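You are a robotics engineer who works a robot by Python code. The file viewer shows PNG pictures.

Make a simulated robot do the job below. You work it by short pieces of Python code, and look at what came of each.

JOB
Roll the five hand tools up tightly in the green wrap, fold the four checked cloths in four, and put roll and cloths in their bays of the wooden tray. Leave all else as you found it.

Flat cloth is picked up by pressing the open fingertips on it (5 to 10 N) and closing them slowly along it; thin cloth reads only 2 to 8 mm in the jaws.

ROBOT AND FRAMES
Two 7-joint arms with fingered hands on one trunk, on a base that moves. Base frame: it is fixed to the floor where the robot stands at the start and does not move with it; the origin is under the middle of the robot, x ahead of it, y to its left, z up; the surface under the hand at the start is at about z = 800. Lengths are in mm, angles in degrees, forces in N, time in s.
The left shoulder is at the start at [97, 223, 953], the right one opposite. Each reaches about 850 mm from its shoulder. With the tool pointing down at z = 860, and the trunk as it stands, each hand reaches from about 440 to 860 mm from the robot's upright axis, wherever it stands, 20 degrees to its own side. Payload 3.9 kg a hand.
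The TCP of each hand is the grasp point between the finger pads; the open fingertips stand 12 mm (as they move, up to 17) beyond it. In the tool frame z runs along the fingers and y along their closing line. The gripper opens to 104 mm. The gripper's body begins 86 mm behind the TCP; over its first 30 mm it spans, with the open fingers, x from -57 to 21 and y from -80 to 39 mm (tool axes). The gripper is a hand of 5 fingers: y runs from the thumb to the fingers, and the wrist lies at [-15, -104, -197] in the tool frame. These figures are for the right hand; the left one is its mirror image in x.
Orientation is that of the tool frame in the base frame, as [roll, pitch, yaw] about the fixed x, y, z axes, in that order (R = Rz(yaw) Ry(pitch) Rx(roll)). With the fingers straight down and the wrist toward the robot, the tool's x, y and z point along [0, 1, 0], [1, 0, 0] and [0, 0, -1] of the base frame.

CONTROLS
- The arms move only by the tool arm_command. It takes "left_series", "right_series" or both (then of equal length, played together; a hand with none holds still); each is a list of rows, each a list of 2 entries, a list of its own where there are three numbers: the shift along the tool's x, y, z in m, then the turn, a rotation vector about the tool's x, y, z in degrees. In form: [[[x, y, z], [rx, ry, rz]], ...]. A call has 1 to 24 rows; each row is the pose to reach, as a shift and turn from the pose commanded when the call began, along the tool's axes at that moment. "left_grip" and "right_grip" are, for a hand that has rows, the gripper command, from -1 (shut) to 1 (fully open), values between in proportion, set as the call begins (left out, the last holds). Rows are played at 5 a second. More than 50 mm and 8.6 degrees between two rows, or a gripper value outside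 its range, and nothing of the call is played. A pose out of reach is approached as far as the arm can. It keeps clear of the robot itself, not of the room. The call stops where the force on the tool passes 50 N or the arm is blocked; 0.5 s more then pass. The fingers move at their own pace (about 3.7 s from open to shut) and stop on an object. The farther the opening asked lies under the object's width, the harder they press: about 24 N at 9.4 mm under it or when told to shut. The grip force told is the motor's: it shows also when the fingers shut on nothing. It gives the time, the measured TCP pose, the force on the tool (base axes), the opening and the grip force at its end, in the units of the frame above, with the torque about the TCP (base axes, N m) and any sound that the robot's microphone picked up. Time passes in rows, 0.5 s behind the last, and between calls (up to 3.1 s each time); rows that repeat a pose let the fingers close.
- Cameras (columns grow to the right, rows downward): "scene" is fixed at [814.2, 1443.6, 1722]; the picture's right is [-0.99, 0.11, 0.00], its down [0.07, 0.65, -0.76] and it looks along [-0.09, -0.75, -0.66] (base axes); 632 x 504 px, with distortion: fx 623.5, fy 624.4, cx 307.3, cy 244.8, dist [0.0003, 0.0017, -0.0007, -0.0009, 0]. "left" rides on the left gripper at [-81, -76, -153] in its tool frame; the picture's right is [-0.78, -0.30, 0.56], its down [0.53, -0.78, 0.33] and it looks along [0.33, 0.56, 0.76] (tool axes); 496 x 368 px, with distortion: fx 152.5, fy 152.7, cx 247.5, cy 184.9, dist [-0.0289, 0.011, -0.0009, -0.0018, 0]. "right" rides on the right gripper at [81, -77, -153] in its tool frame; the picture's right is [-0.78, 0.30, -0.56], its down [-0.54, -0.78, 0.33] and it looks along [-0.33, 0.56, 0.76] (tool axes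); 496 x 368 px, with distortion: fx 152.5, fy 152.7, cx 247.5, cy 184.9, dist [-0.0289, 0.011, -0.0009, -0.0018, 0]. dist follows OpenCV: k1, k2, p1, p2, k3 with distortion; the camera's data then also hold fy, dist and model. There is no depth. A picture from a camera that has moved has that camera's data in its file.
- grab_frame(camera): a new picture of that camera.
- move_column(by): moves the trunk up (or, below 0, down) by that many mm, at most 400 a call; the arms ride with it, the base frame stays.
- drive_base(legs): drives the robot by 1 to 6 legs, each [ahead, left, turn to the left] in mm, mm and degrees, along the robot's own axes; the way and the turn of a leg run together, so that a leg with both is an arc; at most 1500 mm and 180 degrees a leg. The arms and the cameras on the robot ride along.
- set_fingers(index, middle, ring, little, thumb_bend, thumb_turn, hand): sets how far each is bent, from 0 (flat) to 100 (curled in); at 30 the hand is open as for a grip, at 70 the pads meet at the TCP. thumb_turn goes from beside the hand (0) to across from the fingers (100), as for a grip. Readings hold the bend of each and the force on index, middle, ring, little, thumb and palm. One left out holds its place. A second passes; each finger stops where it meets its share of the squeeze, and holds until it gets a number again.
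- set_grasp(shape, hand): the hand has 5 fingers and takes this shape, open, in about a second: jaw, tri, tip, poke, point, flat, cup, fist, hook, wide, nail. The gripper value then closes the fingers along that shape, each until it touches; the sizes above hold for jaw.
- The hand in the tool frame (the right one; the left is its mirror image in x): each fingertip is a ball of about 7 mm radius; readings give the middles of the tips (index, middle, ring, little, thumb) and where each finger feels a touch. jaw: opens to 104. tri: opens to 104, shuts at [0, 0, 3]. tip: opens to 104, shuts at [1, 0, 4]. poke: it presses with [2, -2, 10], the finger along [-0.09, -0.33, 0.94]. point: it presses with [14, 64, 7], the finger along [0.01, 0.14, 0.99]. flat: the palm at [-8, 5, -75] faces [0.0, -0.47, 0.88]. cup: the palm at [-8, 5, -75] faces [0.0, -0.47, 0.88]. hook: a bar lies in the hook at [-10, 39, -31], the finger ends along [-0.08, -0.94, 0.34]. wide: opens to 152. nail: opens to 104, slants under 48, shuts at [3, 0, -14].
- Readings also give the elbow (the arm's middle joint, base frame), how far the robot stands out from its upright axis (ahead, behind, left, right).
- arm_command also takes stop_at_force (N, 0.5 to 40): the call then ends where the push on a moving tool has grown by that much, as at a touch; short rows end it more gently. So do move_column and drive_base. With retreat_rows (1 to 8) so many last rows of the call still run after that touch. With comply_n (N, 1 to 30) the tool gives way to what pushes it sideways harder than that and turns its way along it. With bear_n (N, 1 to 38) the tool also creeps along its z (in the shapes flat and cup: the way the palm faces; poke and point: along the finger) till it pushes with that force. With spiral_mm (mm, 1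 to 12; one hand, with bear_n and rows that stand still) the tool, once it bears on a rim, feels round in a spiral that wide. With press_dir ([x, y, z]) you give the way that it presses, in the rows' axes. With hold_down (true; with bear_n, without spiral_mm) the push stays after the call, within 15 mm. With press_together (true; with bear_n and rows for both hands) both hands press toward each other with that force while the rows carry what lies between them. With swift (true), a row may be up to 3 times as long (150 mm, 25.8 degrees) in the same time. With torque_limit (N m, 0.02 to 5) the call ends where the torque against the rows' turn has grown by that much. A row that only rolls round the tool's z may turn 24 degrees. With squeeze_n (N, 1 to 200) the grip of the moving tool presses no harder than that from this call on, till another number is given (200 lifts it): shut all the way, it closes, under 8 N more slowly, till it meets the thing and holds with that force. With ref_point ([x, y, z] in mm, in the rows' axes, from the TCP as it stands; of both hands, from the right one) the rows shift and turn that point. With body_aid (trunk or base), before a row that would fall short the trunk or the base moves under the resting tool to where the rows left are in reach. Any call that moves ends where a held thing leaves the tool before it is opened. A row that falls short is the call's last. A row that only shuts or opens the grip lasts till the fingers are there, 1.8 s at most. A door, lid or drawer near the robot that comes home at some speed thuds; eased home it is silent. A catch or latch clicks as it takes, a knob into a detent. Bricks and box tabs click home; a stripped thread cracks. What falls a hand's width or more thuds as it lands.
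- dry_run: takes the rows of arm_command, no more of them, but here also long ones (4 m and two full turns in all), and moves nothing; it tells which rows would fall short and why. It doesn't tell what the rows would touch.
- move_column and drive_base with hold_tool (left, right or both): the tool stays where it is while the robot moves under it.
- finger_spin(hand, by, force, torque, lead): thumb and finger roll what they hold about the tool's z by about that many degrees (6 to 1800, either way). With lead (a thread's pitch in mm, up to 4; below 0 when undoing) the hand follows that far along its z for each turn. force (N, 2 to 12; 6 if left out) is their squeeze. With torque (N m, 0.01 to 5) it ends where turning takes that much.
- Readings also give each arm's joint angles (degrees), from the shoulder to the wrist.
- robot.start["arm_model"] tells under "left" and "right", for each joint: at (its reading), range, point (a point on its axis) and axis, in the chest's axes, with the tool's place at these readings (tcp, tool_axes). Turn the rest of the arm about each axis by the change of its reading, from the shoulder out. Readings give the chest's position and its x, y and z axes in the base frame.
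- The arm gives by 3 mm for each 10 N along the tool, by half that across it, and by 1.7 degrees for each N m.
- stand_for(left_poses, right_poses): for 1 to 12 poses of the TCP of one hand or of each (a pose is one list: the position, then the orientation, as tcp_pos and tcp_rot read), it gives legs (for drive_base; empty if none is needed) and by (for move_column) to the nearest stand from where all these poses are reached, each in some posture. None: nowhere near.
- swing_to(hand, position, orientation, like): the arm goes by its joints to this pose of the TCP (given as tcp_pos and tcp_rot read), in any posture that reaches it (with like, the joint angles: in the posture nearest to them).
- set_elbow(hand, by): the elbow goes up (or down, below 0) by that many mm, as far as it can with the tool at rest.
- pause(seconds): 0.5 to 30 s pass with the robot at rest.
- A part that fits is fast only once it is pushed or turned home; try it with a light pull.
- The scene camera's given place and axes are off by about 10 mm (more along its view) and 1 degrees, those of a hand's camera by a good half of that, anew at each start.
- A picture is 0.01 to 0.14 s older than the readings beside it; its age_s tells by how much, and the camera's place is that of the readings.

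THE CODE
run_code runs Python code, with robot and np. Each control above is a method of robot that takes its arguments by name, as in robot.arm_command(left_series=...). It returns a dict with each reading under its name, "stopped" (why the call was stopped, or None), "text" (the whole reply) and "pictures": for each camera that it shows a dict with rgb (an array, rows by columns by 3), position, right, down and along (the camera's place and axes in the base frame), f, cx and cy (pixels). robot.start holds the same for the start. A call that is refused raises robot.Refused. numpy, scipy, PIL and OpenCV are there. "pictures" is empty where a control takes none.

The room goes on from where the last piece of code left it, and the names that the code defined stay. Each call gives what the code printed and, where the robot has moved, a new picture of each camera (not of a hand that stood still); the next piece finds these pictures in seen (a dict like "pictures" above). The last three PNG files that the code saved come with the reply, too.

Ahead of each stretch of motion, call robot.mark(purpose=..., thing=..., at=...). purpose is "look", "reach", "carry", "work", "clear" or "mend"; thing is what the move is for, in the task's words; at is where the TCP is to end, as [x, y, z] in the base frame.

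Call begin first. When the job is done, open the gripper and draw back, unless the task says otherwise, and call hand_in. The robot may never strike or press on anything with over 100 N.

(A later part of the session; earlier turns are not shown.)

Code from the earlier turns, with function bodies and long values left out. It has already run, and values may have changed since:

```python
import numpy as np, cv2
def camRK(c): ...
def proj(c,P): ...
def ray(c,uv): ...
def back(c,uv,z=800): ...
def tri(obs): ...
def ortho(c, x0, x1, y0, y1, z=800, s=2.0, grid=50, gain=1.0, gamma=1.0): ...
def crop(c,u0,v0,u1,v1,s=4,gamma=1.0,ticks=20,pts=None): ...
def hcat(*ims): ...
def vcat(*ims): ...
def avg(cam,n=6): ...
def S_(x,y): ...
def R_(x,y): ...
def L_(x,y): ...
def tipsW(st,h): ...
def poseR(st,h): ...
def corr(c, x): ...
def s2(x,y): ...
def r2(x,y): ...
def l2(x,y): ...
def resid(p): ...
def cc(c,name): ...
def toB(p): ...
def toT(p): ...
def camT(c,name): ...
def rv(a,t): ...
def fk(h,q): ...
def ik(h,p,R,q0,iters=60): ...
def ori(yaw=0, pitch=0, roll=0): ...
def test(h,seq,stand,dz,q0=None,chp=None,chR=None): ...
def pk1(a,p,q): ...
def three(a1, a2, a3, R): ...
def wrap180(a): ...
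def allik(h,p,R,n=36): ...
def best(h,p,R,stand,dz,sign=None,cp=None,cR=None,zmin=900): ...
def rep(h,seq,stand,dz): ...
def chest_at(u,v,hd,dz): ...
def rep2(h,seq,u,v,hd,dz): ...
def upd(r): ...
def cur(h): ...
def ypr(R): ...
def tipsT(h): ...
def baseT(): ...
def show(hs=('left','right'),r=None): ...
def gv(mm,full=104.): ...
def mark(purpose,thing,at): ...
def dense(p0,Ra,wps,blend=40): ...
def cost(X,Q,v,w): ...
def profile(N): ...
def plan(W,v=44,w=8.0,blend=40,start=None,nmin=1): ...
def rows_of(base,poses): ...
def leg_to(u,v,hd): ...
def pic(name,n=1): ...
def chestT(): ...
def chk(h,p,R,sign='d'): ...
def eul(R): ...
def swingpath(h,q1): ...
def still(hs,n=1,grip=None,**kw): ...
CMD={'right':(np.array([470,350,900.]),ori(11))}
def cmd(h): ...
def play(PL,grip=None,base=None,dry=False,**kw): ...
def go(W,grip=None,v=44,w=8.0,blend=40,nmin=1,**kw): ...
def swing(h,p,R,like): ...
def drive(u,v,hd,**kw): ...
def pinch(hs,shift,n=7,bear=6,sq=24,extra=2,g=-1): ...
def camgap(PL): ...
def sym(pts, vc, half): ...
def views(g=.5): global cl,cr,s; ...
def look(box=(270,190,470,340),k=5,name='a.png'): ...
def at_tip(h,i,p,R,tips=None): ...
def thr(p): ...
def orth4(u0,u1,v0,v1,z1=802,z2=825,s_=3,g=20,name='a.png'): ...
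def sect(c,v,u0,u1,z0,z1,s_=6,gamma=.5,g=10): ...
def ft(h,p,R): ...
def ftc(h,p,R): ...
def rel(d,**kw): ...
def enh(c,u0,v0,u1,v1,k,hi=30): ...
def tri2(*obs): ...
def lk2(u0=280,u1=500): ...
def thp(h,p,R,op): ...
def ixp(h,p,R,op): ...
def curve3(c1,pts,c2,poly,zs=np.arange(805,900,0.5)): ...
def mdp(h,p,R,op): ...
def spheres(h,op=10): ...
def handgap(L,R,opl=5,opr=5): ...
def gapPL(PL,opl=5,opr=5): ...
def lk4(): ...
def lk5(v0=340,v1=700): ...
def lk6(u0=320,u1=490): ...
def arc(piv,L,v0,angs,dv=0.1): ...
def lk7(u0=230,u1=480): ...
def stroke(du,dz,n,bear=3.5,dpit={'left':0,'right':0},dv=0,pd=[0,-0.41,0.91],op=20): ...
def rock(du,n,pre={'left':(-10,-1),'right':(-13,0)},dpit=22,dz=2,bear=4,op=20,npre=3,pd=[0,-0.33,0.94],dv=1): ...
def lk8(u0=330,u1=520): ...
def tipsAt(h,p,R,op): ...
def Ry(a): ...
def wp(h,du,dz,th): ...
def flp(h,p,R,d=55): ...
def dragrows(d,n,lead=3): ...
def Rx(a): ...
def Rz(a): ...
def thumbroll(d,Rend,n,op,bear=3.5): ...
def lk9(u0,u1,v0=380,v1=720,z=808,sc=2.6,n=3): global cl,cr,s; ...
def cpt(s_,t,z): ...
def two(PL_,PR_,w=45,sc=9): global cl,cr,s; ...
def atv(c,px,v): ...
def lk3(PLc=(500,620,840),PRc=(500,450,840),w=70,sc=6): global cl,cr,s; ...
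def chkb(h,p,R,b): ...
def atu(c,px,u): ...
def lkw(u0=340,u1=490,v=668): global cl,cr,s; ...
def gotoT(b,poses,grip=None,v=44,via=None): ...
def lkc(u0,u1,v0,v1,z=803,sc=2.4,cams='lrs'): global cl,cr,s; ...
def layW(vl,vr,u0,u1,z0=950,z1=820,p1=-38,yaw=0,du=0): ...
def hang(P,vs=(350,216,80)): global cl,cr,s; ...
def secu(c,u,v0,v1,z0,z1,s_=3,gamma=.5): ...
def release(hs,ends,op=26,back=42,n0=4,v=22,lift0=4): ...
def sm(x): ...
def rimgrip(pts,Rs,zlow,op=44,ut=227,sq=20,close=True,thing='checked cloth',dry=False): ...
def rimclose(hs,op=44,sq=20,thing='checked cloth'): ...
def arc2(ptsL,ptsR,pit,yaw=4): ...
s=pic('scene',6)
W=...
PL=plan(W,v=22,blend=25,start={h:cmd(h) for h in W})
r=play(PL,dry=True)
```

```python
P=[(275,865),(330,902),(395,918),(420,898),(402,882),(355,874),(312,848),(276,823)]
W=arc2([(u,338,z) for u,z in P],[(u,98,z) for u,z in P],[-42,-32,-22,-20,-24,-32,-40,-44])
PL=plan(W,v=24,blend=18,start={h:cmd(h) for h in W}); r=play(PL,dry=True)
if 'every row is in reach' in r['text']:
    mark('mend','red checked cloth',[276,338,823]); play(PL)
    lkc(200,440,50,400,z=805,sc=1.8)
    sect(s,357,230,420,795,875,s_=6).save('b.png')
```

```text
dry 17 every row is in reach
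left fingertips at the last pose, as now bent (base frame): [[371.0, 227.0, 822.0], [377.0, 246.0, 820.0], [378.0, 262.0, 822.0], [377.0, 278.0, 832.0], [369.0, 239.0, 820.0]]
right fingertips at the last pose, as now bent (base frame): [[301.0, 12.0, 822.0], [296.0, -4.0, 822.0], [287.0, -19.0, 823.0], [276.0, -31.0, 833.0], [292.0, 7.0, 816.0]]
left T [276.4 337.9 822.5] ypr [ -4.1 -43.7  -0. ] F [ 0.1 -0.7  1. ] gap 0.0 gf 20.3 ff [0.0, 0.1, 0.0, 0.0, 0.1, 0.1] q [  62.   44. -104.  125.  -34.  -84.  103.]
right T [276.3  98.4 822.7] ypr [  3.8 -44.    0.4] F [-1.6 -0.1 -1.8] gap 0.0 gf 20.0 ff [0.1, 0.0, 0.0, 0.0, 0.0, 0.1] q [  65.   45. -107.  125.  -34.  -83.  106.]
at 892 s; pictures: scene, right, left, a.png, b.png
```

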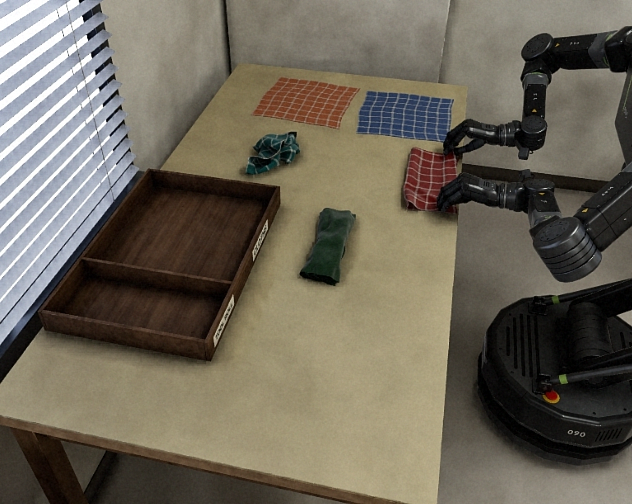

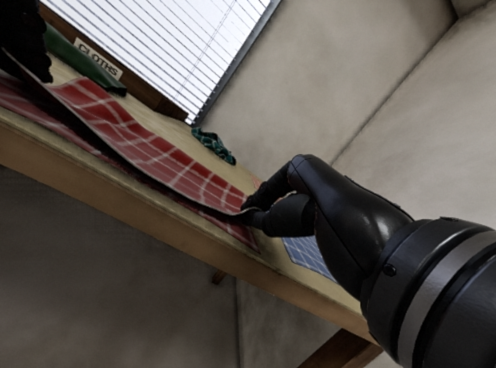

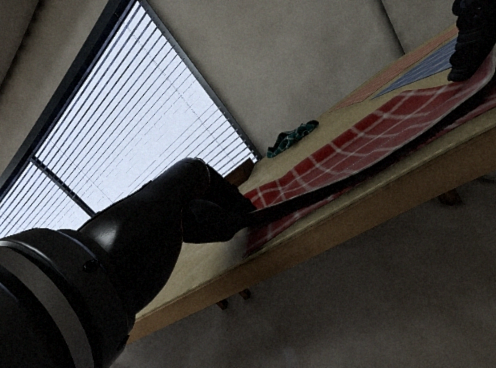

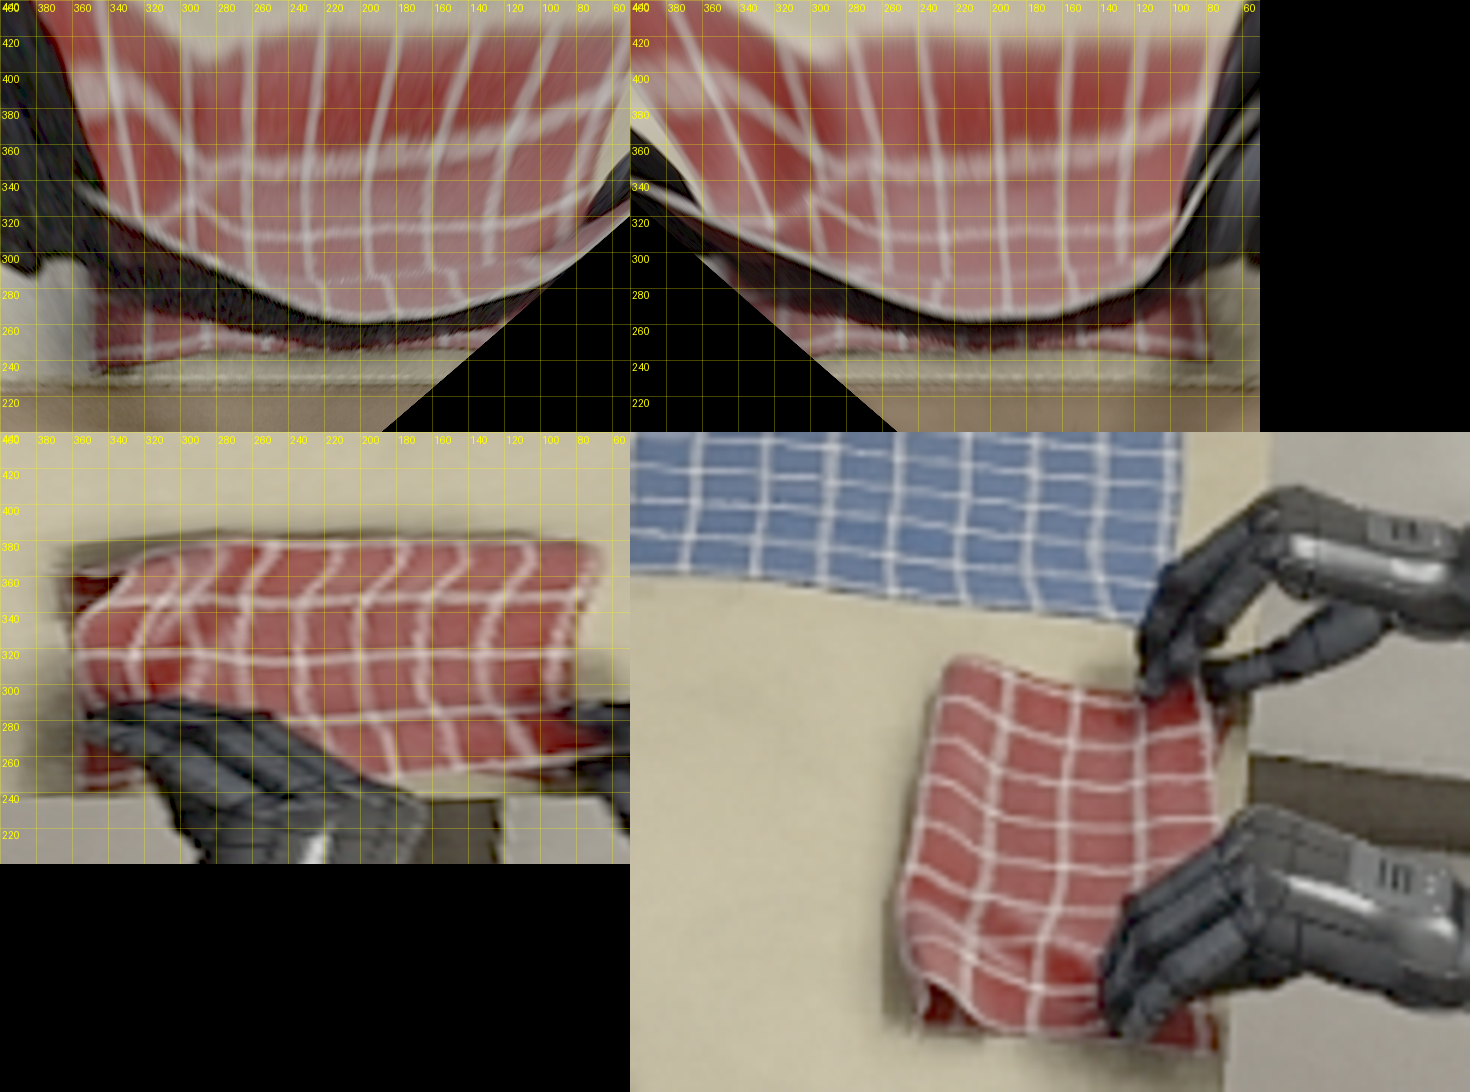

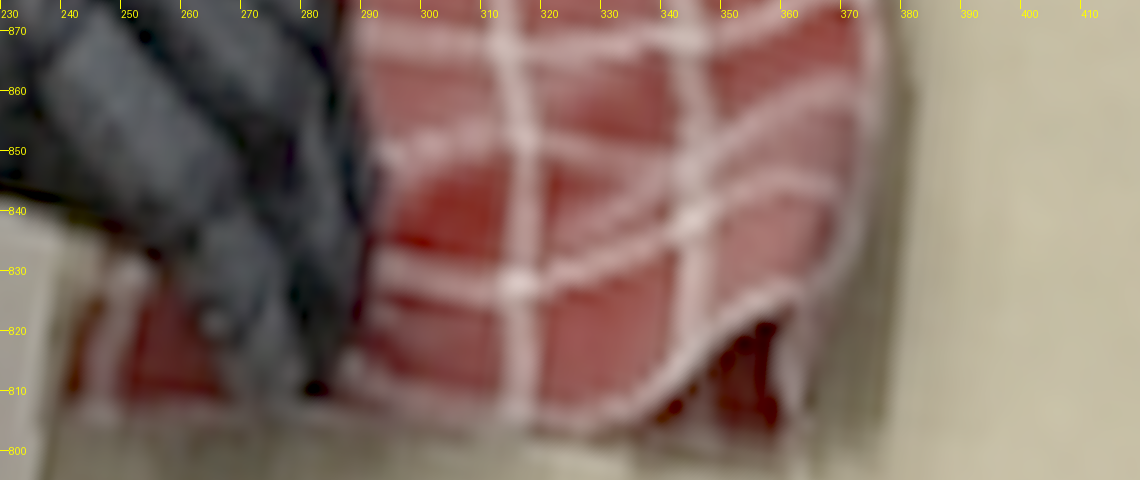

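```python
Ra=ori(45,-0.8,0)
PL=release(['left','right'],{'left':[(np.array([240,336,880.]),ori(0,-36,0))],'right':[(np.array([245,80,880.]),ori(3,-40,0))]},op=24,back=40,lift0=2)
r=play(PL,dry=True); print(gapPL(PL,26,26))
if 'every row is in reach' in r['text']:
    mark('clear','red checked cloth',PL['left'][-1][0])
    r=play(PL,grip={'left':gv(24),'right':gv(24)})
    lkc(200,440,50,400,z=805,sc=1.8)
```

```text
dry 10 every row is in reach
left fingertips at the last pose, as now bent (base frame): [[336.0, 237.0, 878.0], [341.0, 256.0, 877.0], [341.0, 272.0, 880.0], [340.0, 287.0, 890.0], [334.0, 248.0, 877.0]]
right fingertips at the last pose, as now bent (base frame): [[266.0, 4.0, 878.0], [261.0, -12.0, 879.0], [251.0, -27.0, 880.0], [241.0, -39.0, 890.0], [256.0, 0.0, 873.0]]
(np.float64(52.7), 34, 34)
left T [240.6 335.6 880.3] ypr [ -0.4 -35.9   0.1] F [ 0.  -0.4  0.5] gap 23.4 gf 0.1 ff [0.1, 0.0, 0.0, 0.0, 0.0, 0.0] q [ 66.  43. -96. 138. -16. -96.  92.]
right T [245.5  80.2 880.4] ypr [  3.2 -40.2  -0.1] F [-1.6 -0.2 -1.5] gap 26.6 gf 0.1 ff [0.1, 0.0, 0.0, 0.1, 0.0, 0.1] q [  71.   51. -105.  139.  -23.  -87.   99.]
at 894 s; pictures: scene, right, left, a.png
```

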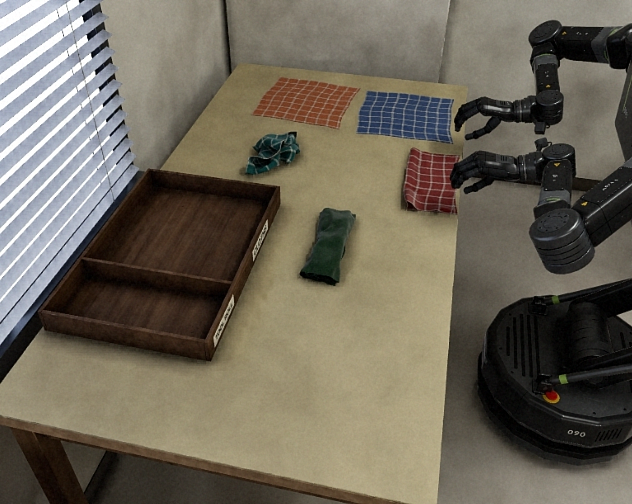

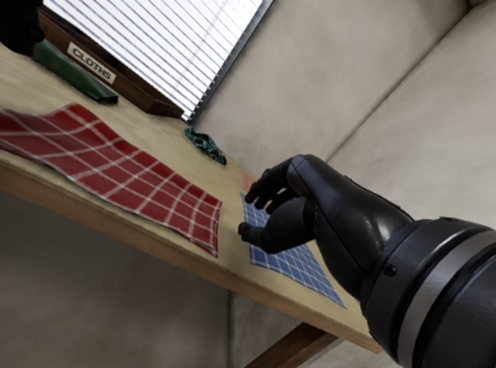

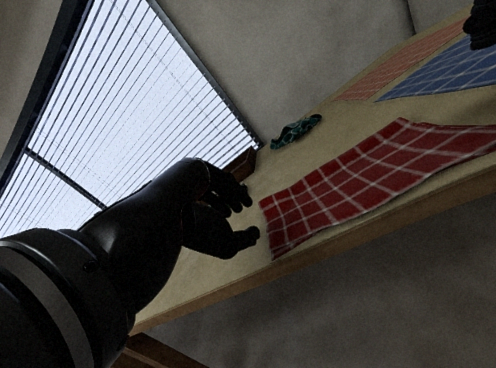

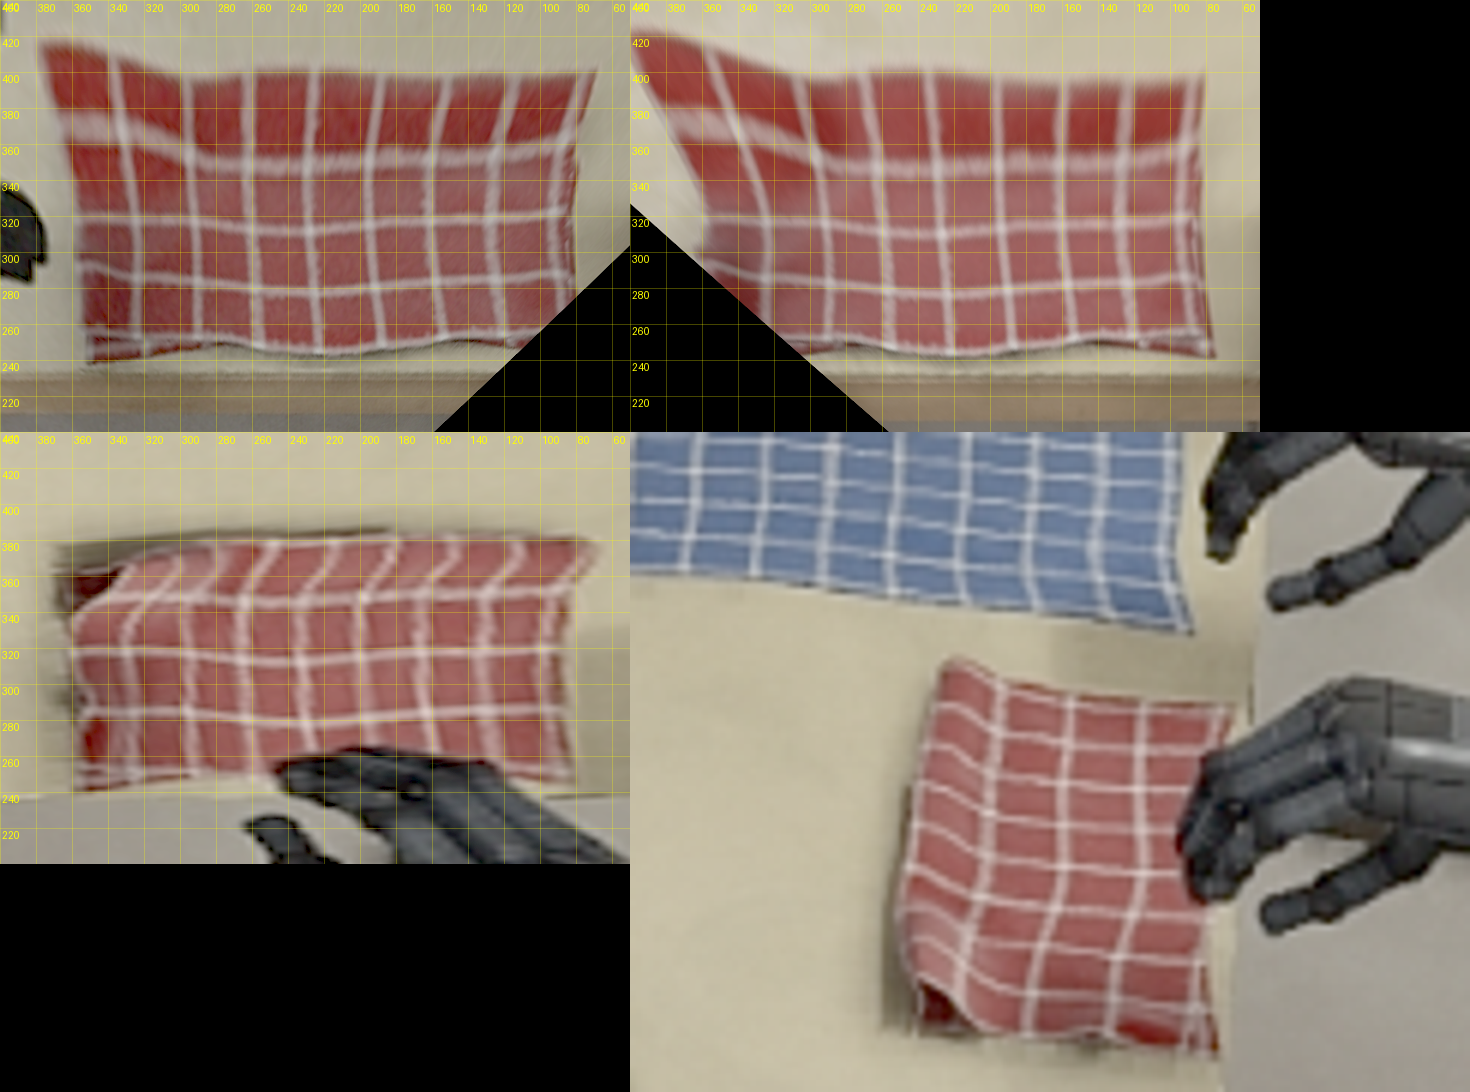

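```python
def twist(h,c,yaw0,dyaw,cend,umid,thing,other=None,via=None,zc=816,op=100,n=18,purpose='work'):
    Ra=ori(yaw0,-0.8,0); c=np.array(c,float)
    W={h:(via or [])+[(np.array([c[0],c[1],862.]),Ra),(np.array([c[0],c[1],zc+12.]),Ra)]}
    if other: W.update(other)
    PL=plan(W,v=40,blend=25,start={k:cmd(k) for k in W}); print(gapPL(PL,op if h=='left' else 30,op if h=='right' else 30)); r=play(PL,dry=True)
    if 'every row is in reach' not in r['text']: return False
    mark('reach',thing,[c[0],c[1],zc]); play(PL,grip={h:gv(op)})
    p,R=cur(h); pc=cmd(h)[0]
    go({h:[(np.array([c[0],c[1],zc+pc[2]-p[2]-1.5]),Ra)]},v=8,stop_at_force=3)
    CMD.pop(h,None); p,R=cur(h); print(tipsT(h))
    f=np.concatenate([[0,0],profile(n)[0]])
    rows=[]
    for k in f:
        u=p[0]+(umid-p[0])*sm(k/0.5)+(cend[0]-umid)*sm((k-0.68)/0.32)
        rows.append((np.array([u,p[1]+(cend[1]-p[1])*sm(k),p[2]]),Rz(dyaw*np.clip((k-0.06)/0.8,0,1))@R))
    mark(purpose,thing,[cend[0],cend[1],zc]); play({h:rows},bear_n=6); CMD.pop(h,None); print(tipsT(h))
    return True
ok=twist('left',(300,219),60,-90,(348,219),386,'red checked cloth',other={'right':[(np.array([275,-50,885.]),ori(12,-40,0))]},via=[(np.array([280,290,900.]),ori(18,-16,0))])
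lkc(180,520,80,360,z=805,sc=1.7)
```

```text
(np.float64(53.6), 34, 34)
dry 12 every row is in reach
left fingertips at the last pose, as now bent (base frame): [[372.0, 124.0, 824.0], [360.0, 136.0, 824.0], [350.0, 149.0, 828.0], [340.0, 161.0, 841.0], [339.0, 102.0, 824.0]]
right fingertips at the last pose, as now bent (base frame): [[264.0, -129.0, 894.0], [263.0, -146.0, 894.0], [259.0, -162.0, 897.0], [251.0, -176.0, 908.0], [233.0, -131.0, 869.0]]
left T [300.2 219.1 828.2] ypr [59.9 -0.7  0.2] F [ 0.  -0.4  0.1] gap 96.2 gf 0.1 ff [0.1, 0.1, 0.0, 0.1, 0.0, 0.0] q [  90.   -0. -100.   79.   62. -108.  139.]
right T [275.4 -49.5 885. ] ypr [ 11.6 -39.9   0.3] F [-1.6 -0.5 -1.4] gap 26.6 gf 0.0 ff [0.1, 0.1, 0.1, 0.0, 0.0, 0.0] q [  76.   81. -104.  131.  -30.  -42.  109.]
left T [300.2 219.6 814.1] ypr [59.9 -0.7  0.2] F [-0.1 -0.3  0.2] gap 96.2 gf 0.0 ff [0.0, 0.1, 0.1, 0.1, 0.0, 0.0] q [  88.   -0. -101.   78.   61. -107.  139.]
[[333.5 266.7 811.2]
 [319.6 274.6 810.4]
 [305.8 283.  813.9]
 [291.7 289.3 833.2]
 [270.5 169.5 810.8]]
left T [349.  218.9 812. ] ypr [-29.8  -0.9   0.7] F [0.6 0.7 6.8] gap 93.8 gf 0.1 ff [0.1, 0.0, 0.0, 0.0, 0.0, 0.0] q [  92.   22. -106.   92.   53.  -49.   58.]
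[[396.3 185.8 809.2]
 [404.1 199.8 808.6]
 [412.4 213.6 812.2]
 [418.5 227.7 831.7]
 [300.3 247.2 809.3]]
at 905 s; pictures: scene, right, left, a.png
```

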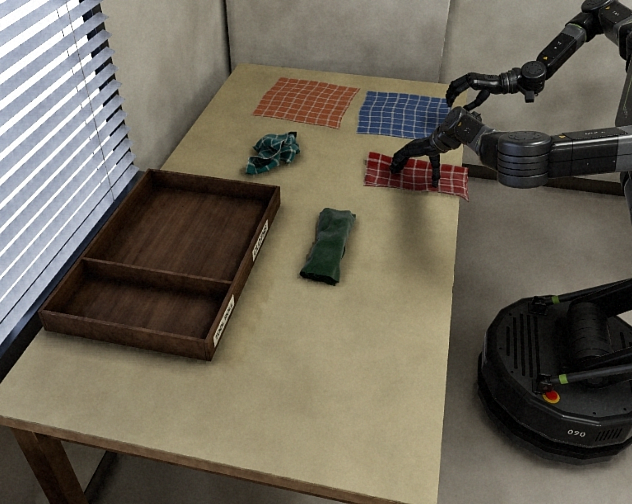

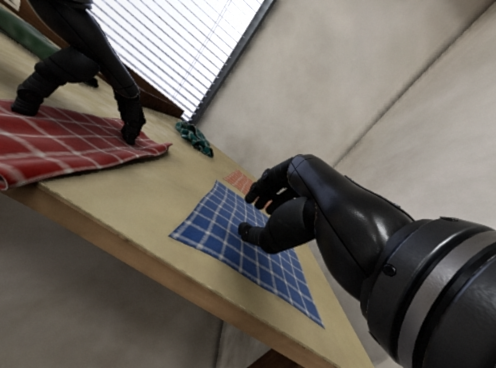

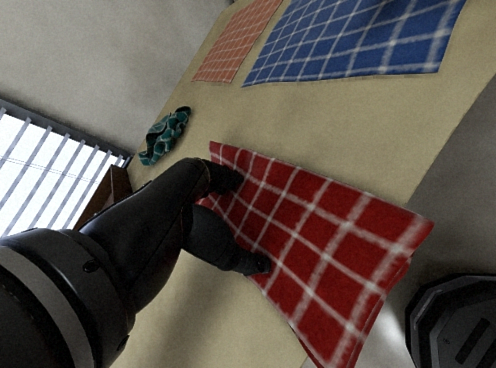

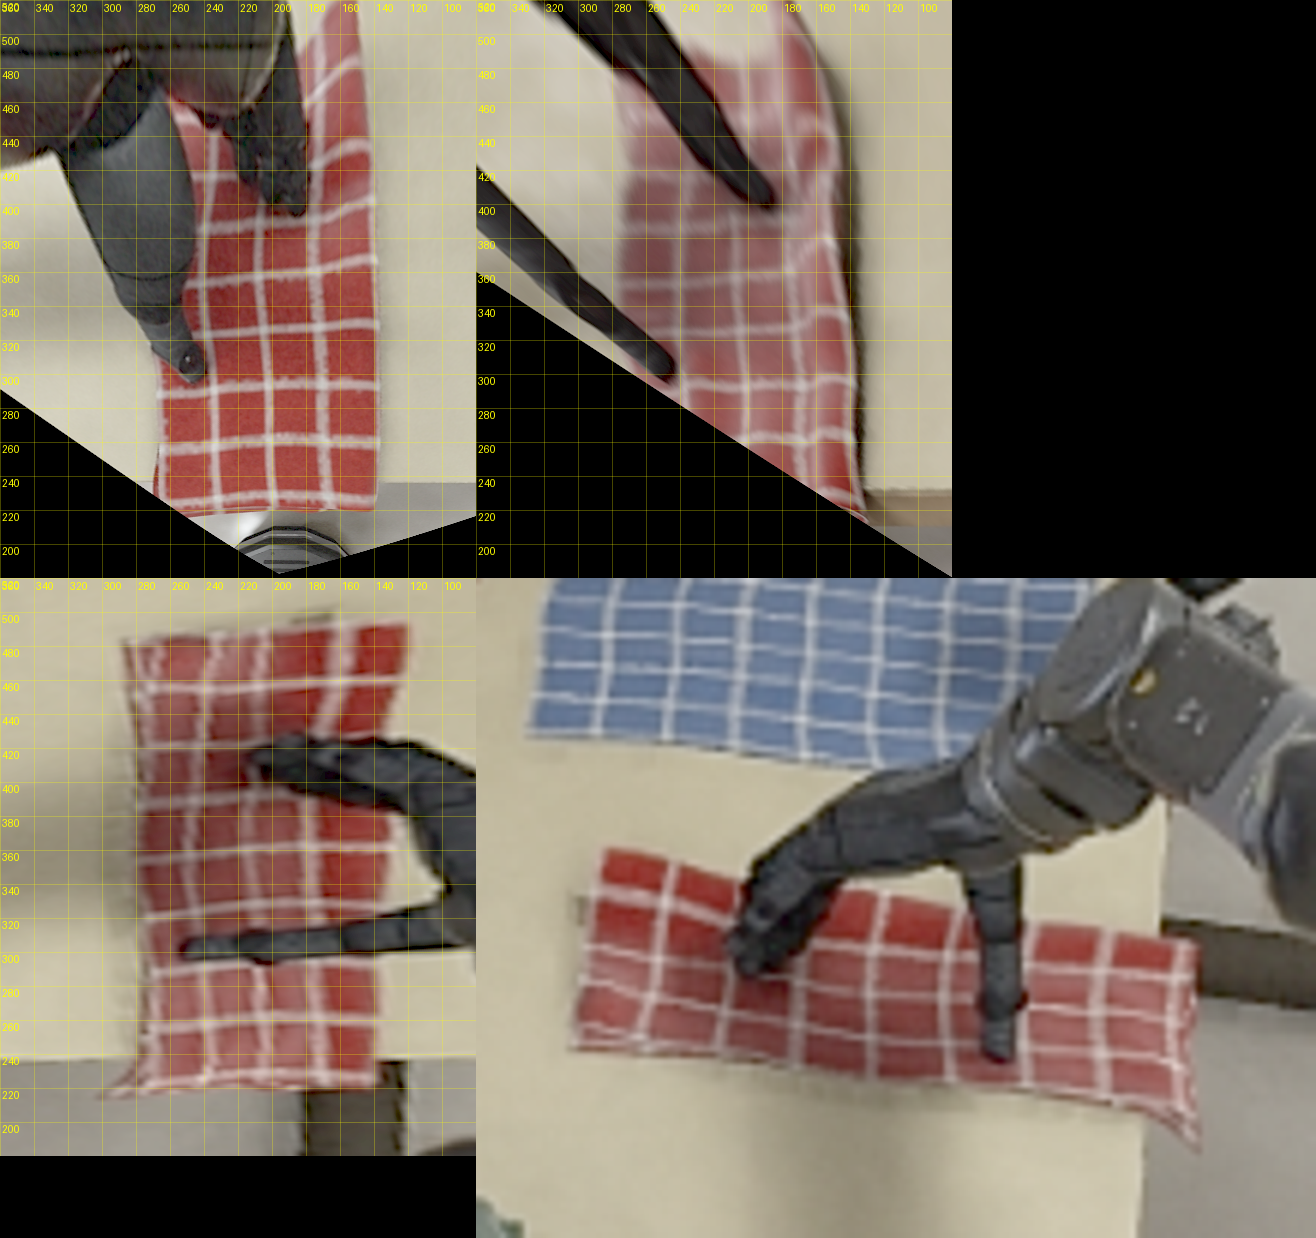

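```python
R2L=ori(0,-52,-24); R2R=ori(0,-52,24)
print(handgap(thp('left',(227,253,803),R2L,44),thp('right',(227,157,803),R2R,44),44,44), handgap((np.array([460,253,826.]),ori(0,12,-24)),(np.array([460,157,826.]),ori(0,12,24))))
for u,z,pt in ((243,828,-52),(335,905,-25),(462,826,12)):
    print(chk('left',np.array([u,253,z*1.]),ori(0,pt,-24)),chk('right',np.array([u,157,z*1.]),ori(0,pt,24)))
play(dragrows({'left':(-6,0)},2,lead=1),bear_n=6); CMD.pop('left',None)
pl,Rl=cur('left')
W={'left':[(pl+[0,0,30],Rl),(pl+[-50,25,62],ori(-10,-25,-12)),thp('left',(198,255,838),R2L,44)],'right':[(np.array([235,40,880.]),ori(4,-48,18)),thp('right',(198,155,838),R2R,44)]}
PL=plan(W,v=36,blend=25,start={h:cmd(h) for h in W}); print(len(PL['left']),gapPL(PL,60,44)); r=play(PL,dry=True)
if 'every row is in reach' in r['text']:
    mark('reach','short edge of the red checked cloth',PL['left'][-1][0])
    play({h:PL[h][:2] for h in PL})
    play({h:PL[h][2:] for h in PL},grip={'left':gv(44),'right':gv(44)})
    s=pic('scene',6); cl=pic('left',5); cr=pic('right',5)
    vcat(hcat(secu(cl,222,110,300,760,840,s_=3.6,gamma=.42),secu(cr,222,110,300,760,840,s_=3.6)),hcat(sect(s,272,190,290,750,830,s_=5),ortho(s,190,520,110,310,z=805,s=2,gamma=.5,grid=20))).save('a.png')
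```

```text
(np.float64(33.1), 34, 34) (np.float64(30.2), 34, 34)
(23, array([  7.,  29., -49., 120., -60., -37.,  93.]), array([-136.,  591.,  828.])) (22, array([  69.,   41., -121.,  122.,  -53.,  -81.,  131.]), array([  64., -203.,  996.]))
(25, array([ 54.,  35., -61., 118.,  10., -63.,  79.]), array([ 54., 618., 945.])) (24, array([  97.,   43., -112.,  120.,    7.,  -53.,  120.]), array([  88., -212., 1118.]))
(40, array([ 85.,  17., -90.,  56.,  82., -49.,  50.]), array([ 152.,  520., 1063.])) (43, array([ 87.,  20., -95.,  57.,  88., -47.,  47.]), array([ 146.,  -99., 1073.]))
left T [343.  218.2 812. ] ypr [-29.8  -0.9   0.6] F [1.3 0.3 5.6] gap 90.3 gf 0.2 ff [0.0, 0.0, 0.0, 0.0, 0.0, 0.0] q [  92.   23. -105.   94.   52.  -49.   59.]
10 (np.float64(37.1), 34, 34)
dry 10 every row is in reach
left fingertips at the last pose, as now bent (base frame): [[315.0, 162.0, 904.0], [325.0, 174.0, 900.0], [334.0, 188.0, 898.0], [331.0, 212.0, 903.0], [254.0, 189.0, 817.0]]
right fingertips at the last pose, as now bent (base frame): [[266.0, 82.0, 877.0], [267.0, 66.0, 874.0], [264.0, 49.0, 872.0], [256.0, 32.0, 876.0], [243.0, 84.0, 845.0]]
left T [333.1 223.4 843.5] ypr [-27.4  -5.1  -1.1] F [0.3 0.2 0.2] gap 94.1 gf 0.1 ff [0.0, 0.0, 0.0, 0.1, 0.0, 0.0] q [  92.   27. -103.  102.   46.  -52.   66.]
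right T [259.7 -14.5 883.2] ypr [  9.1 -43.1   6.9] F [-1.6 -0.2 -1.6] gap 26.6 gf 0.2 ff [0.0, 0.1, 0.0, 0.1, 0.0, 0.0] q [  71.   78. -104.  133.  -39.  -46.  117.]
left T [213.7 257.2 859.7] ypr [ -0.1 -51.9 -24.3] F [-0.1 -0.4  1.2] gap 44.1 gf 0.0 ff [0.0, 0.1, 0.1, 0.0, 0.0, 0.0] q [  57.   41. -107.  129.  -53.  -80.  115.]
right T [215.1 153.4 863. ] ypr [ -0.2 -51.8  24.1] F [-2.  -0.1 -2.3] gap 44.8 gf 0.0 ff [0.1, 0.1, 0.1, 0.0, 0.1, 0.0] q [  57.   48. -107.  132.  -55.  -75.  119.]
at 912 s; pictures: scene, right, left, a.png
```

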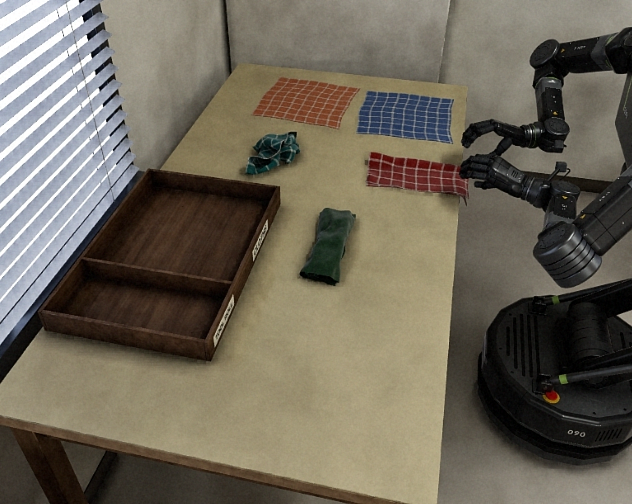

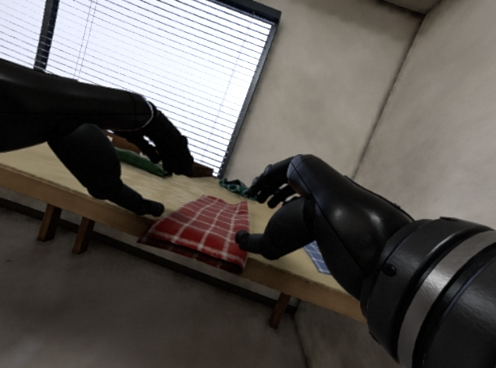

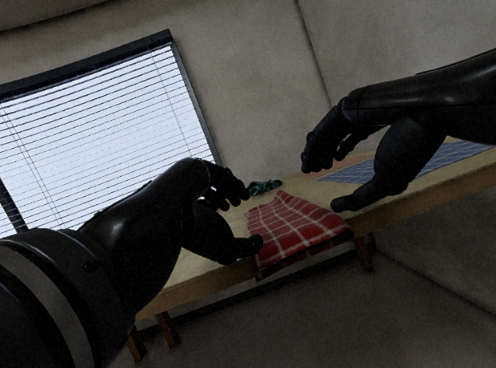

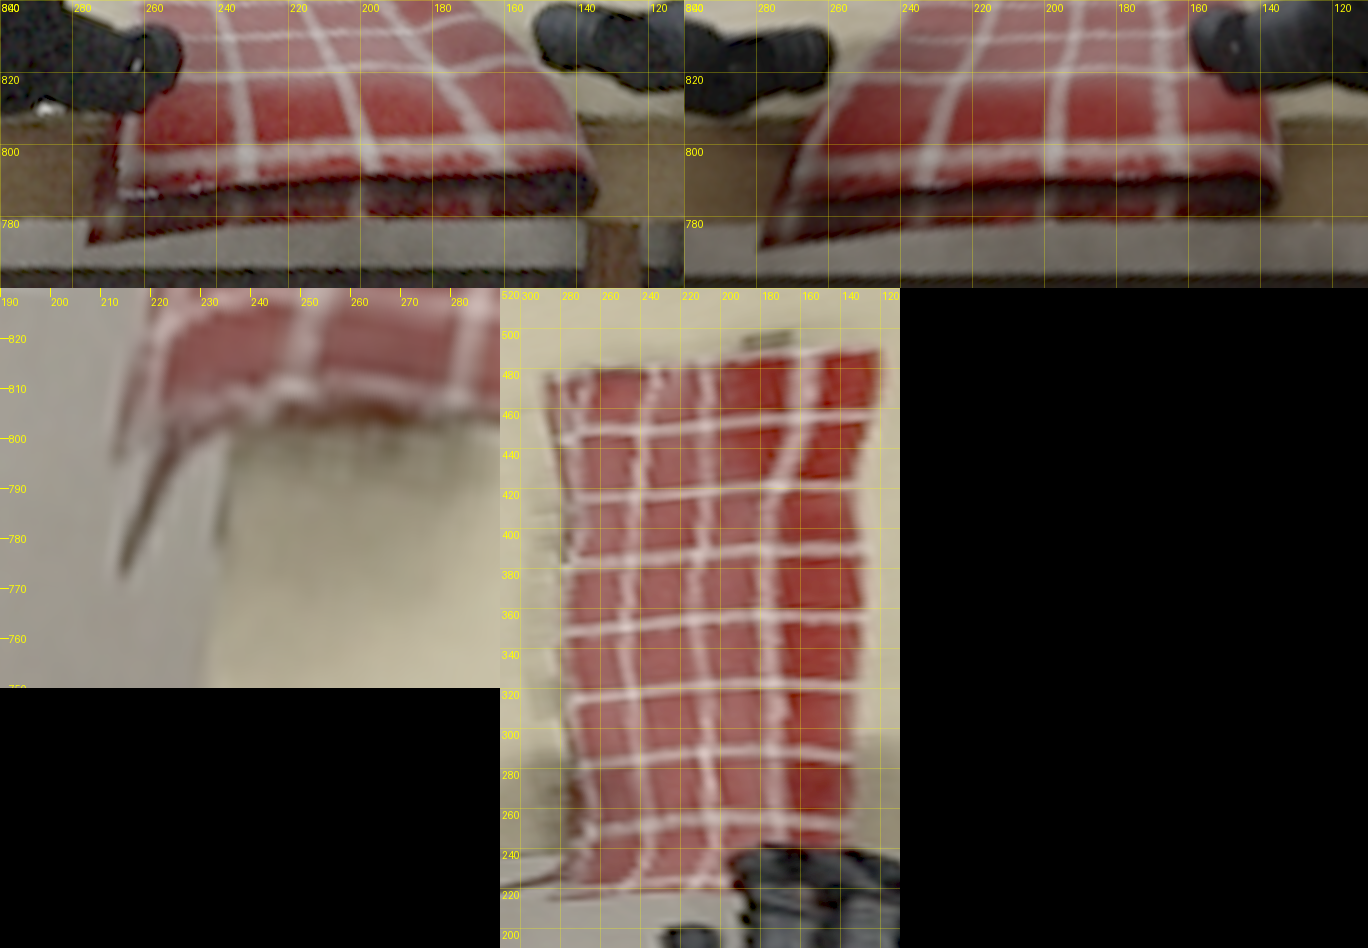

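```python
ok=rimgrip({'left':249,'right':155},{'left':R2L,'right':R2R},{'left':766,'right':770},close=False,thing='short edge of the red checked cloth')
two((222,249,805),(222,155,805),w=50,sc=7)
```

```text
(np.float64(31.1), 34, 34)
dry 9 every row is in reach
left fingertips at the last pose, as now bent (base frame): [[323.0, 152.0, 847.0], [333.0, 165.0, 843.0], [341.0, 179.0, 841.0], [345.0, 198.0, 846.0], [292.0, 168.0, 800.0]]
right fingertips at the last pose, as now bent (base frame): [[299.0, 72.0, 850.0], [299.0, 55.0, 846.0], [297.0, 38.0, 845.0], [289.0, 21.0, 849.0], [264.0, 77.0, 803.0]]
left T [242.  251.7 824.6] ypr [ -0.2 -51.8 -24.1] F [-0.5 -0.5  0.8] gap 44.1 gf 0.2 ff [0.0, 0.1, 0.0, 0.0, 0.0, 0.1] q [  57.   38. -107.  120.  -54.  -76.  121.]
right T [243.  153.7 828. ] ypr [ -0.2 -51.8  24.1] F [-1.7 -0.  -2.1] gap 44.8 gf 0.2 ff [0.0, 0.1, 0.0, 0.0, 0.1, 0.1] q [  56.   46. -106.  122.  -57.  -71.  125.]
[[260.3 244.3 846.8]
 [225.9 250.  798.6]]
[[261.9 160.3 850.4]
 [227.2 155.3 802.4]]
at 914 s; pictures: scene, right, left, b.png
```

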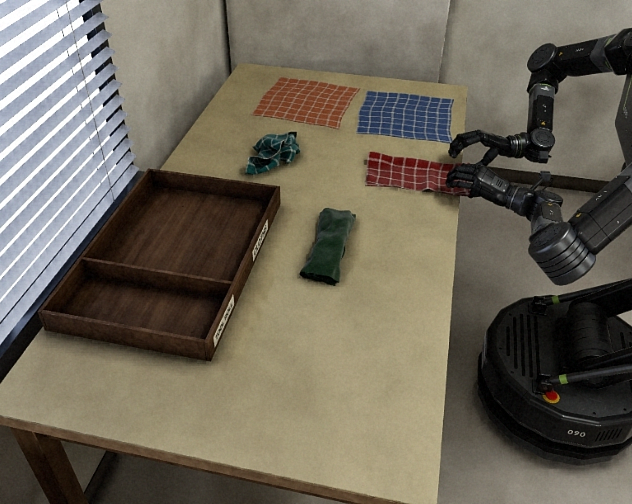

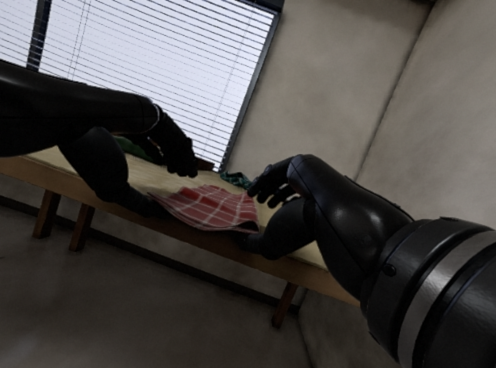

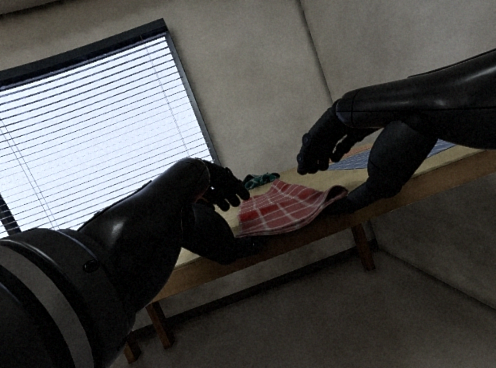

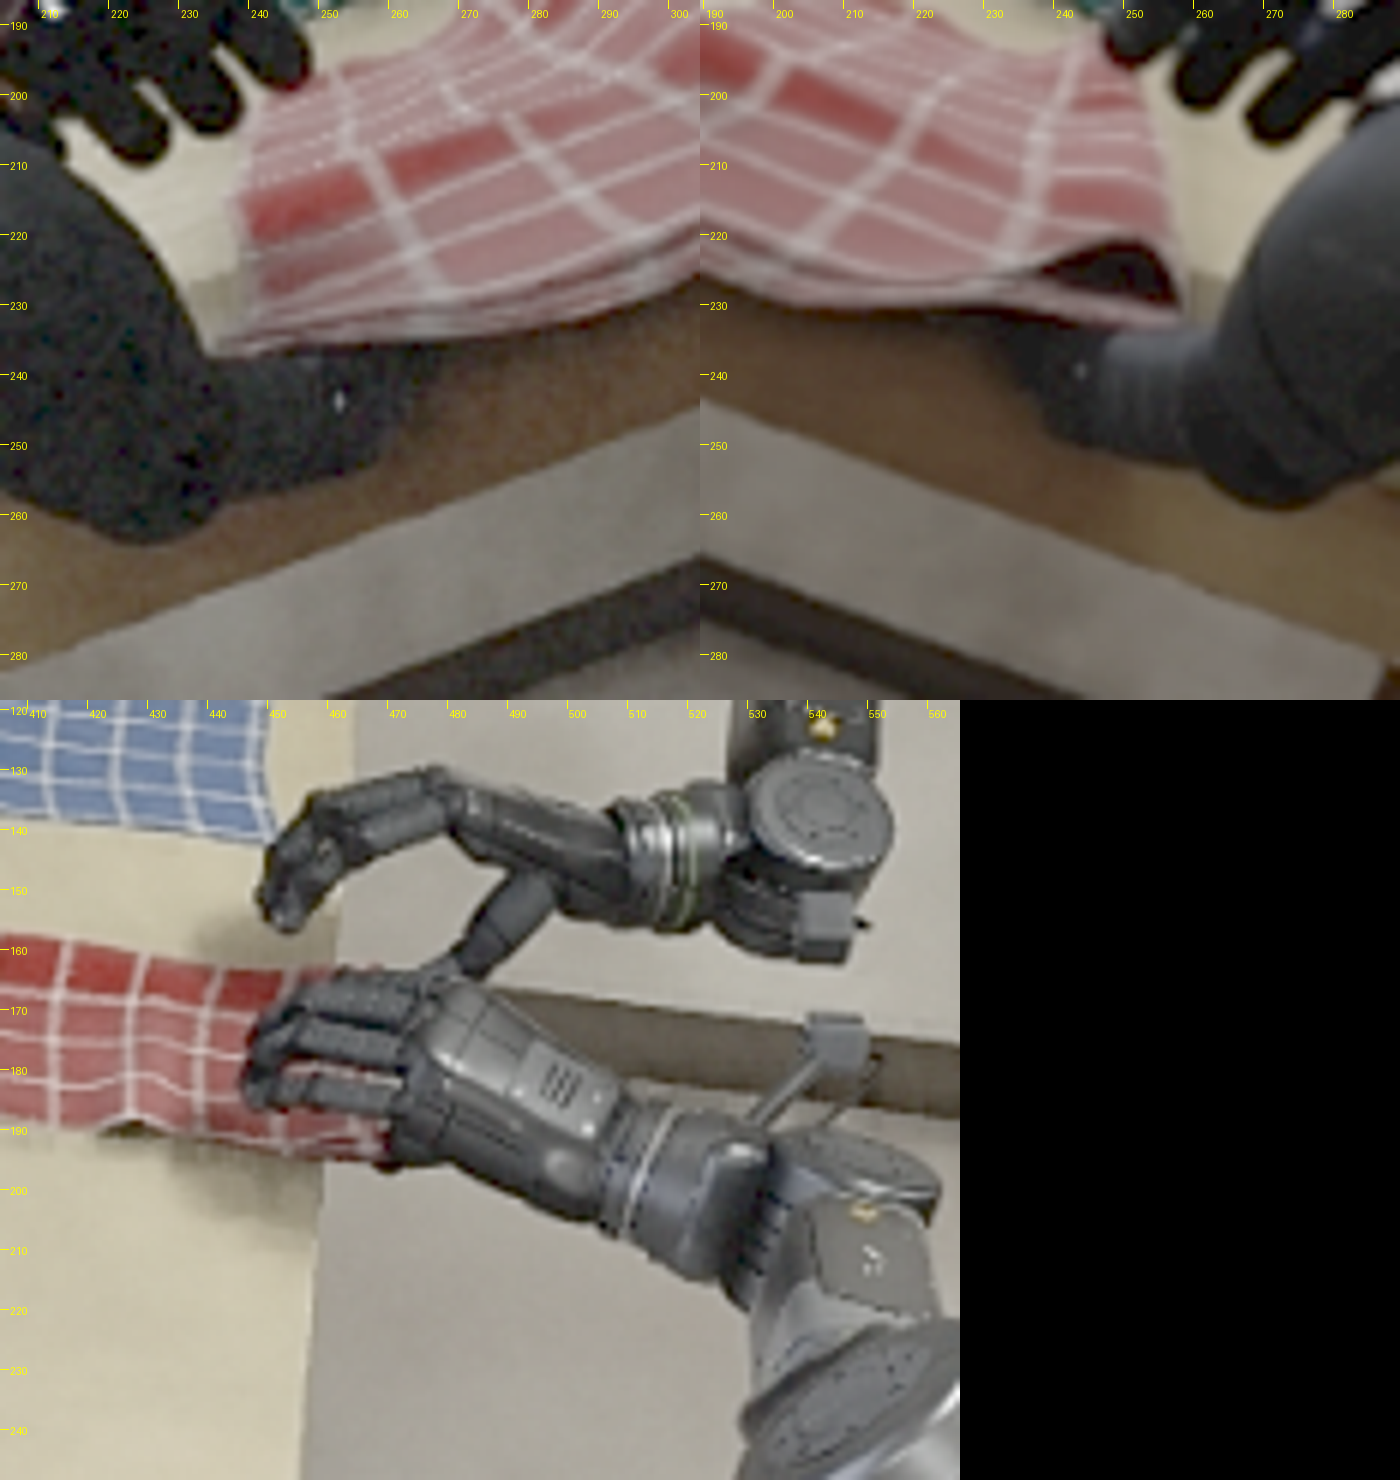

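```python
def rimclose(hs,op=44,sq=20,thing='checked cloth',lift=5):
    n=8; PL={}
    for h in hs:
        p,R=cmd(h); dz=np.clip(p[2]-cur(h)[0][2],0,5)
        PL[h]=[(p-R[:,1]*(op/2-.5)*min(1,(i+1)/(n-1))+np.array([0,0,lift+dz])*min(1,(i+1)/3),R) for i in range(n+1)]
    mark('work',thing,PL[hs[0]][-1][0])
    play(PL,grip={h:-1 for h in hs},squeeze_n=sq)
    for h in hs: print(tipsT(h)[[0,1,2,4]])
rimclose(['left','right'],thing='red checked cloth',lift=7)
def foldW(endL,endR,roll=24,pend=10,zend=830,apex=905):
    W={}
    for h,e,sg in (('left',endL,-1),('right',endR,1)):
        p=cmd(h)[0]; W[h]=[]
        for k,z,pt in ((0.06,852,-48),(0.25,apex-14,-38),(0.46,apex,-24),(0.69,apex-22,-8),(0.88,zend+22,pend-6),(1,zend,pend)):
            W[h].append((np.array([p[0]+(e[0]-p[0])*k,p[1]+(e[1]-p[1])*k,z]),ori(0,pt,sg*roll)))
    return W
W=foldW((456,259),(468,163))
PL=plan(W,v=24,blend=25,start={h:cmd(h) for h in W}); print(gapPL(PL)); r=play(PL,dry=True)
if 'every row is in reach' in r['text']:
    mark('work','red checked cloth',PL['left'][-1][0]); play(PL)
    lkc(290,530,90,330,z=808,sc=2.4)
    sect(s,278,310,520,795,885,s_=6).save('b.png')
```

```text
left T [228.8 250.9 818.4] ypr [ -0.1 -51.8 -24.2] F [-0.5 -0.5  1.1] gap 0.0 gf 20.0 ff [0.0, 0.0, 0.0, 0.0, 0.0, 0.0] q [  55.   38. -108.  120.  -56.  -77.  121.]
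right T [229.6 153.2 818.9] ypr [ -0.2 -51.8  24.1] F [-1.7 -0.  -1.8] gap 0.0 gf 17.1 ff [0.1, 0.1, 0.0, 0.0, 0.0, 0.1] q [  55.   46. -108.  122.  -59.  -73.  125.]
[[233.3 243.8 820.4]
 [236.4 259.4 815.6]
 [237.5 275.7 810.7]
 [226.9 250.1 809.6]]
[[232.7 160.8 821.2]
 [238.3 145.  815.6]
 [239.3 128.1 810.6]
 [226.2 153.  807.5]]
(np.float64(30.8), 34, 34)
dry 14 every row is in reach
left fingertips at the last pose, as now bent (base frame): [[515.0, 98.0, 822.0], [517.0, 113.0, 817.0], [519.0, 129.0, 815.0], [528.0, 148.0, 820.0], [505.0, 108.0, 823.0]]
right fingertips at the last pose, as now bent (base frame): [[502.0, 17.0, 828.0], [495.0, 2.0, 820.0], [486.0, -13.0, 818.0], [484.0, -32.0, 824.0], [487.0, 15.0, 828.0]]
left T [455.6 258.4 826.1] ypr [ -0.6  10.3 -24.4] F [-0.2  0.3  0.1] gap 0.0 gf 20.0 ff [0.0, 0.1, 0.0, 0.0, 0.0, 0.0] q [ 87.  20. -96.  62.  82. -44.  55.]
right T [468.7 163.1 829.1] ypr [-0.3 10.  24. ] F [-0.1 -0.3 -0.2] gap 0.0 gf 20.3 ff [0.0, 0.1, 0.1, 0.0, 0.1, 0.0] q [  91.   20. -102.   59.   91.  -42.   50.]
at 920 s; pictures: scene, right, left, a.png, b.png
```

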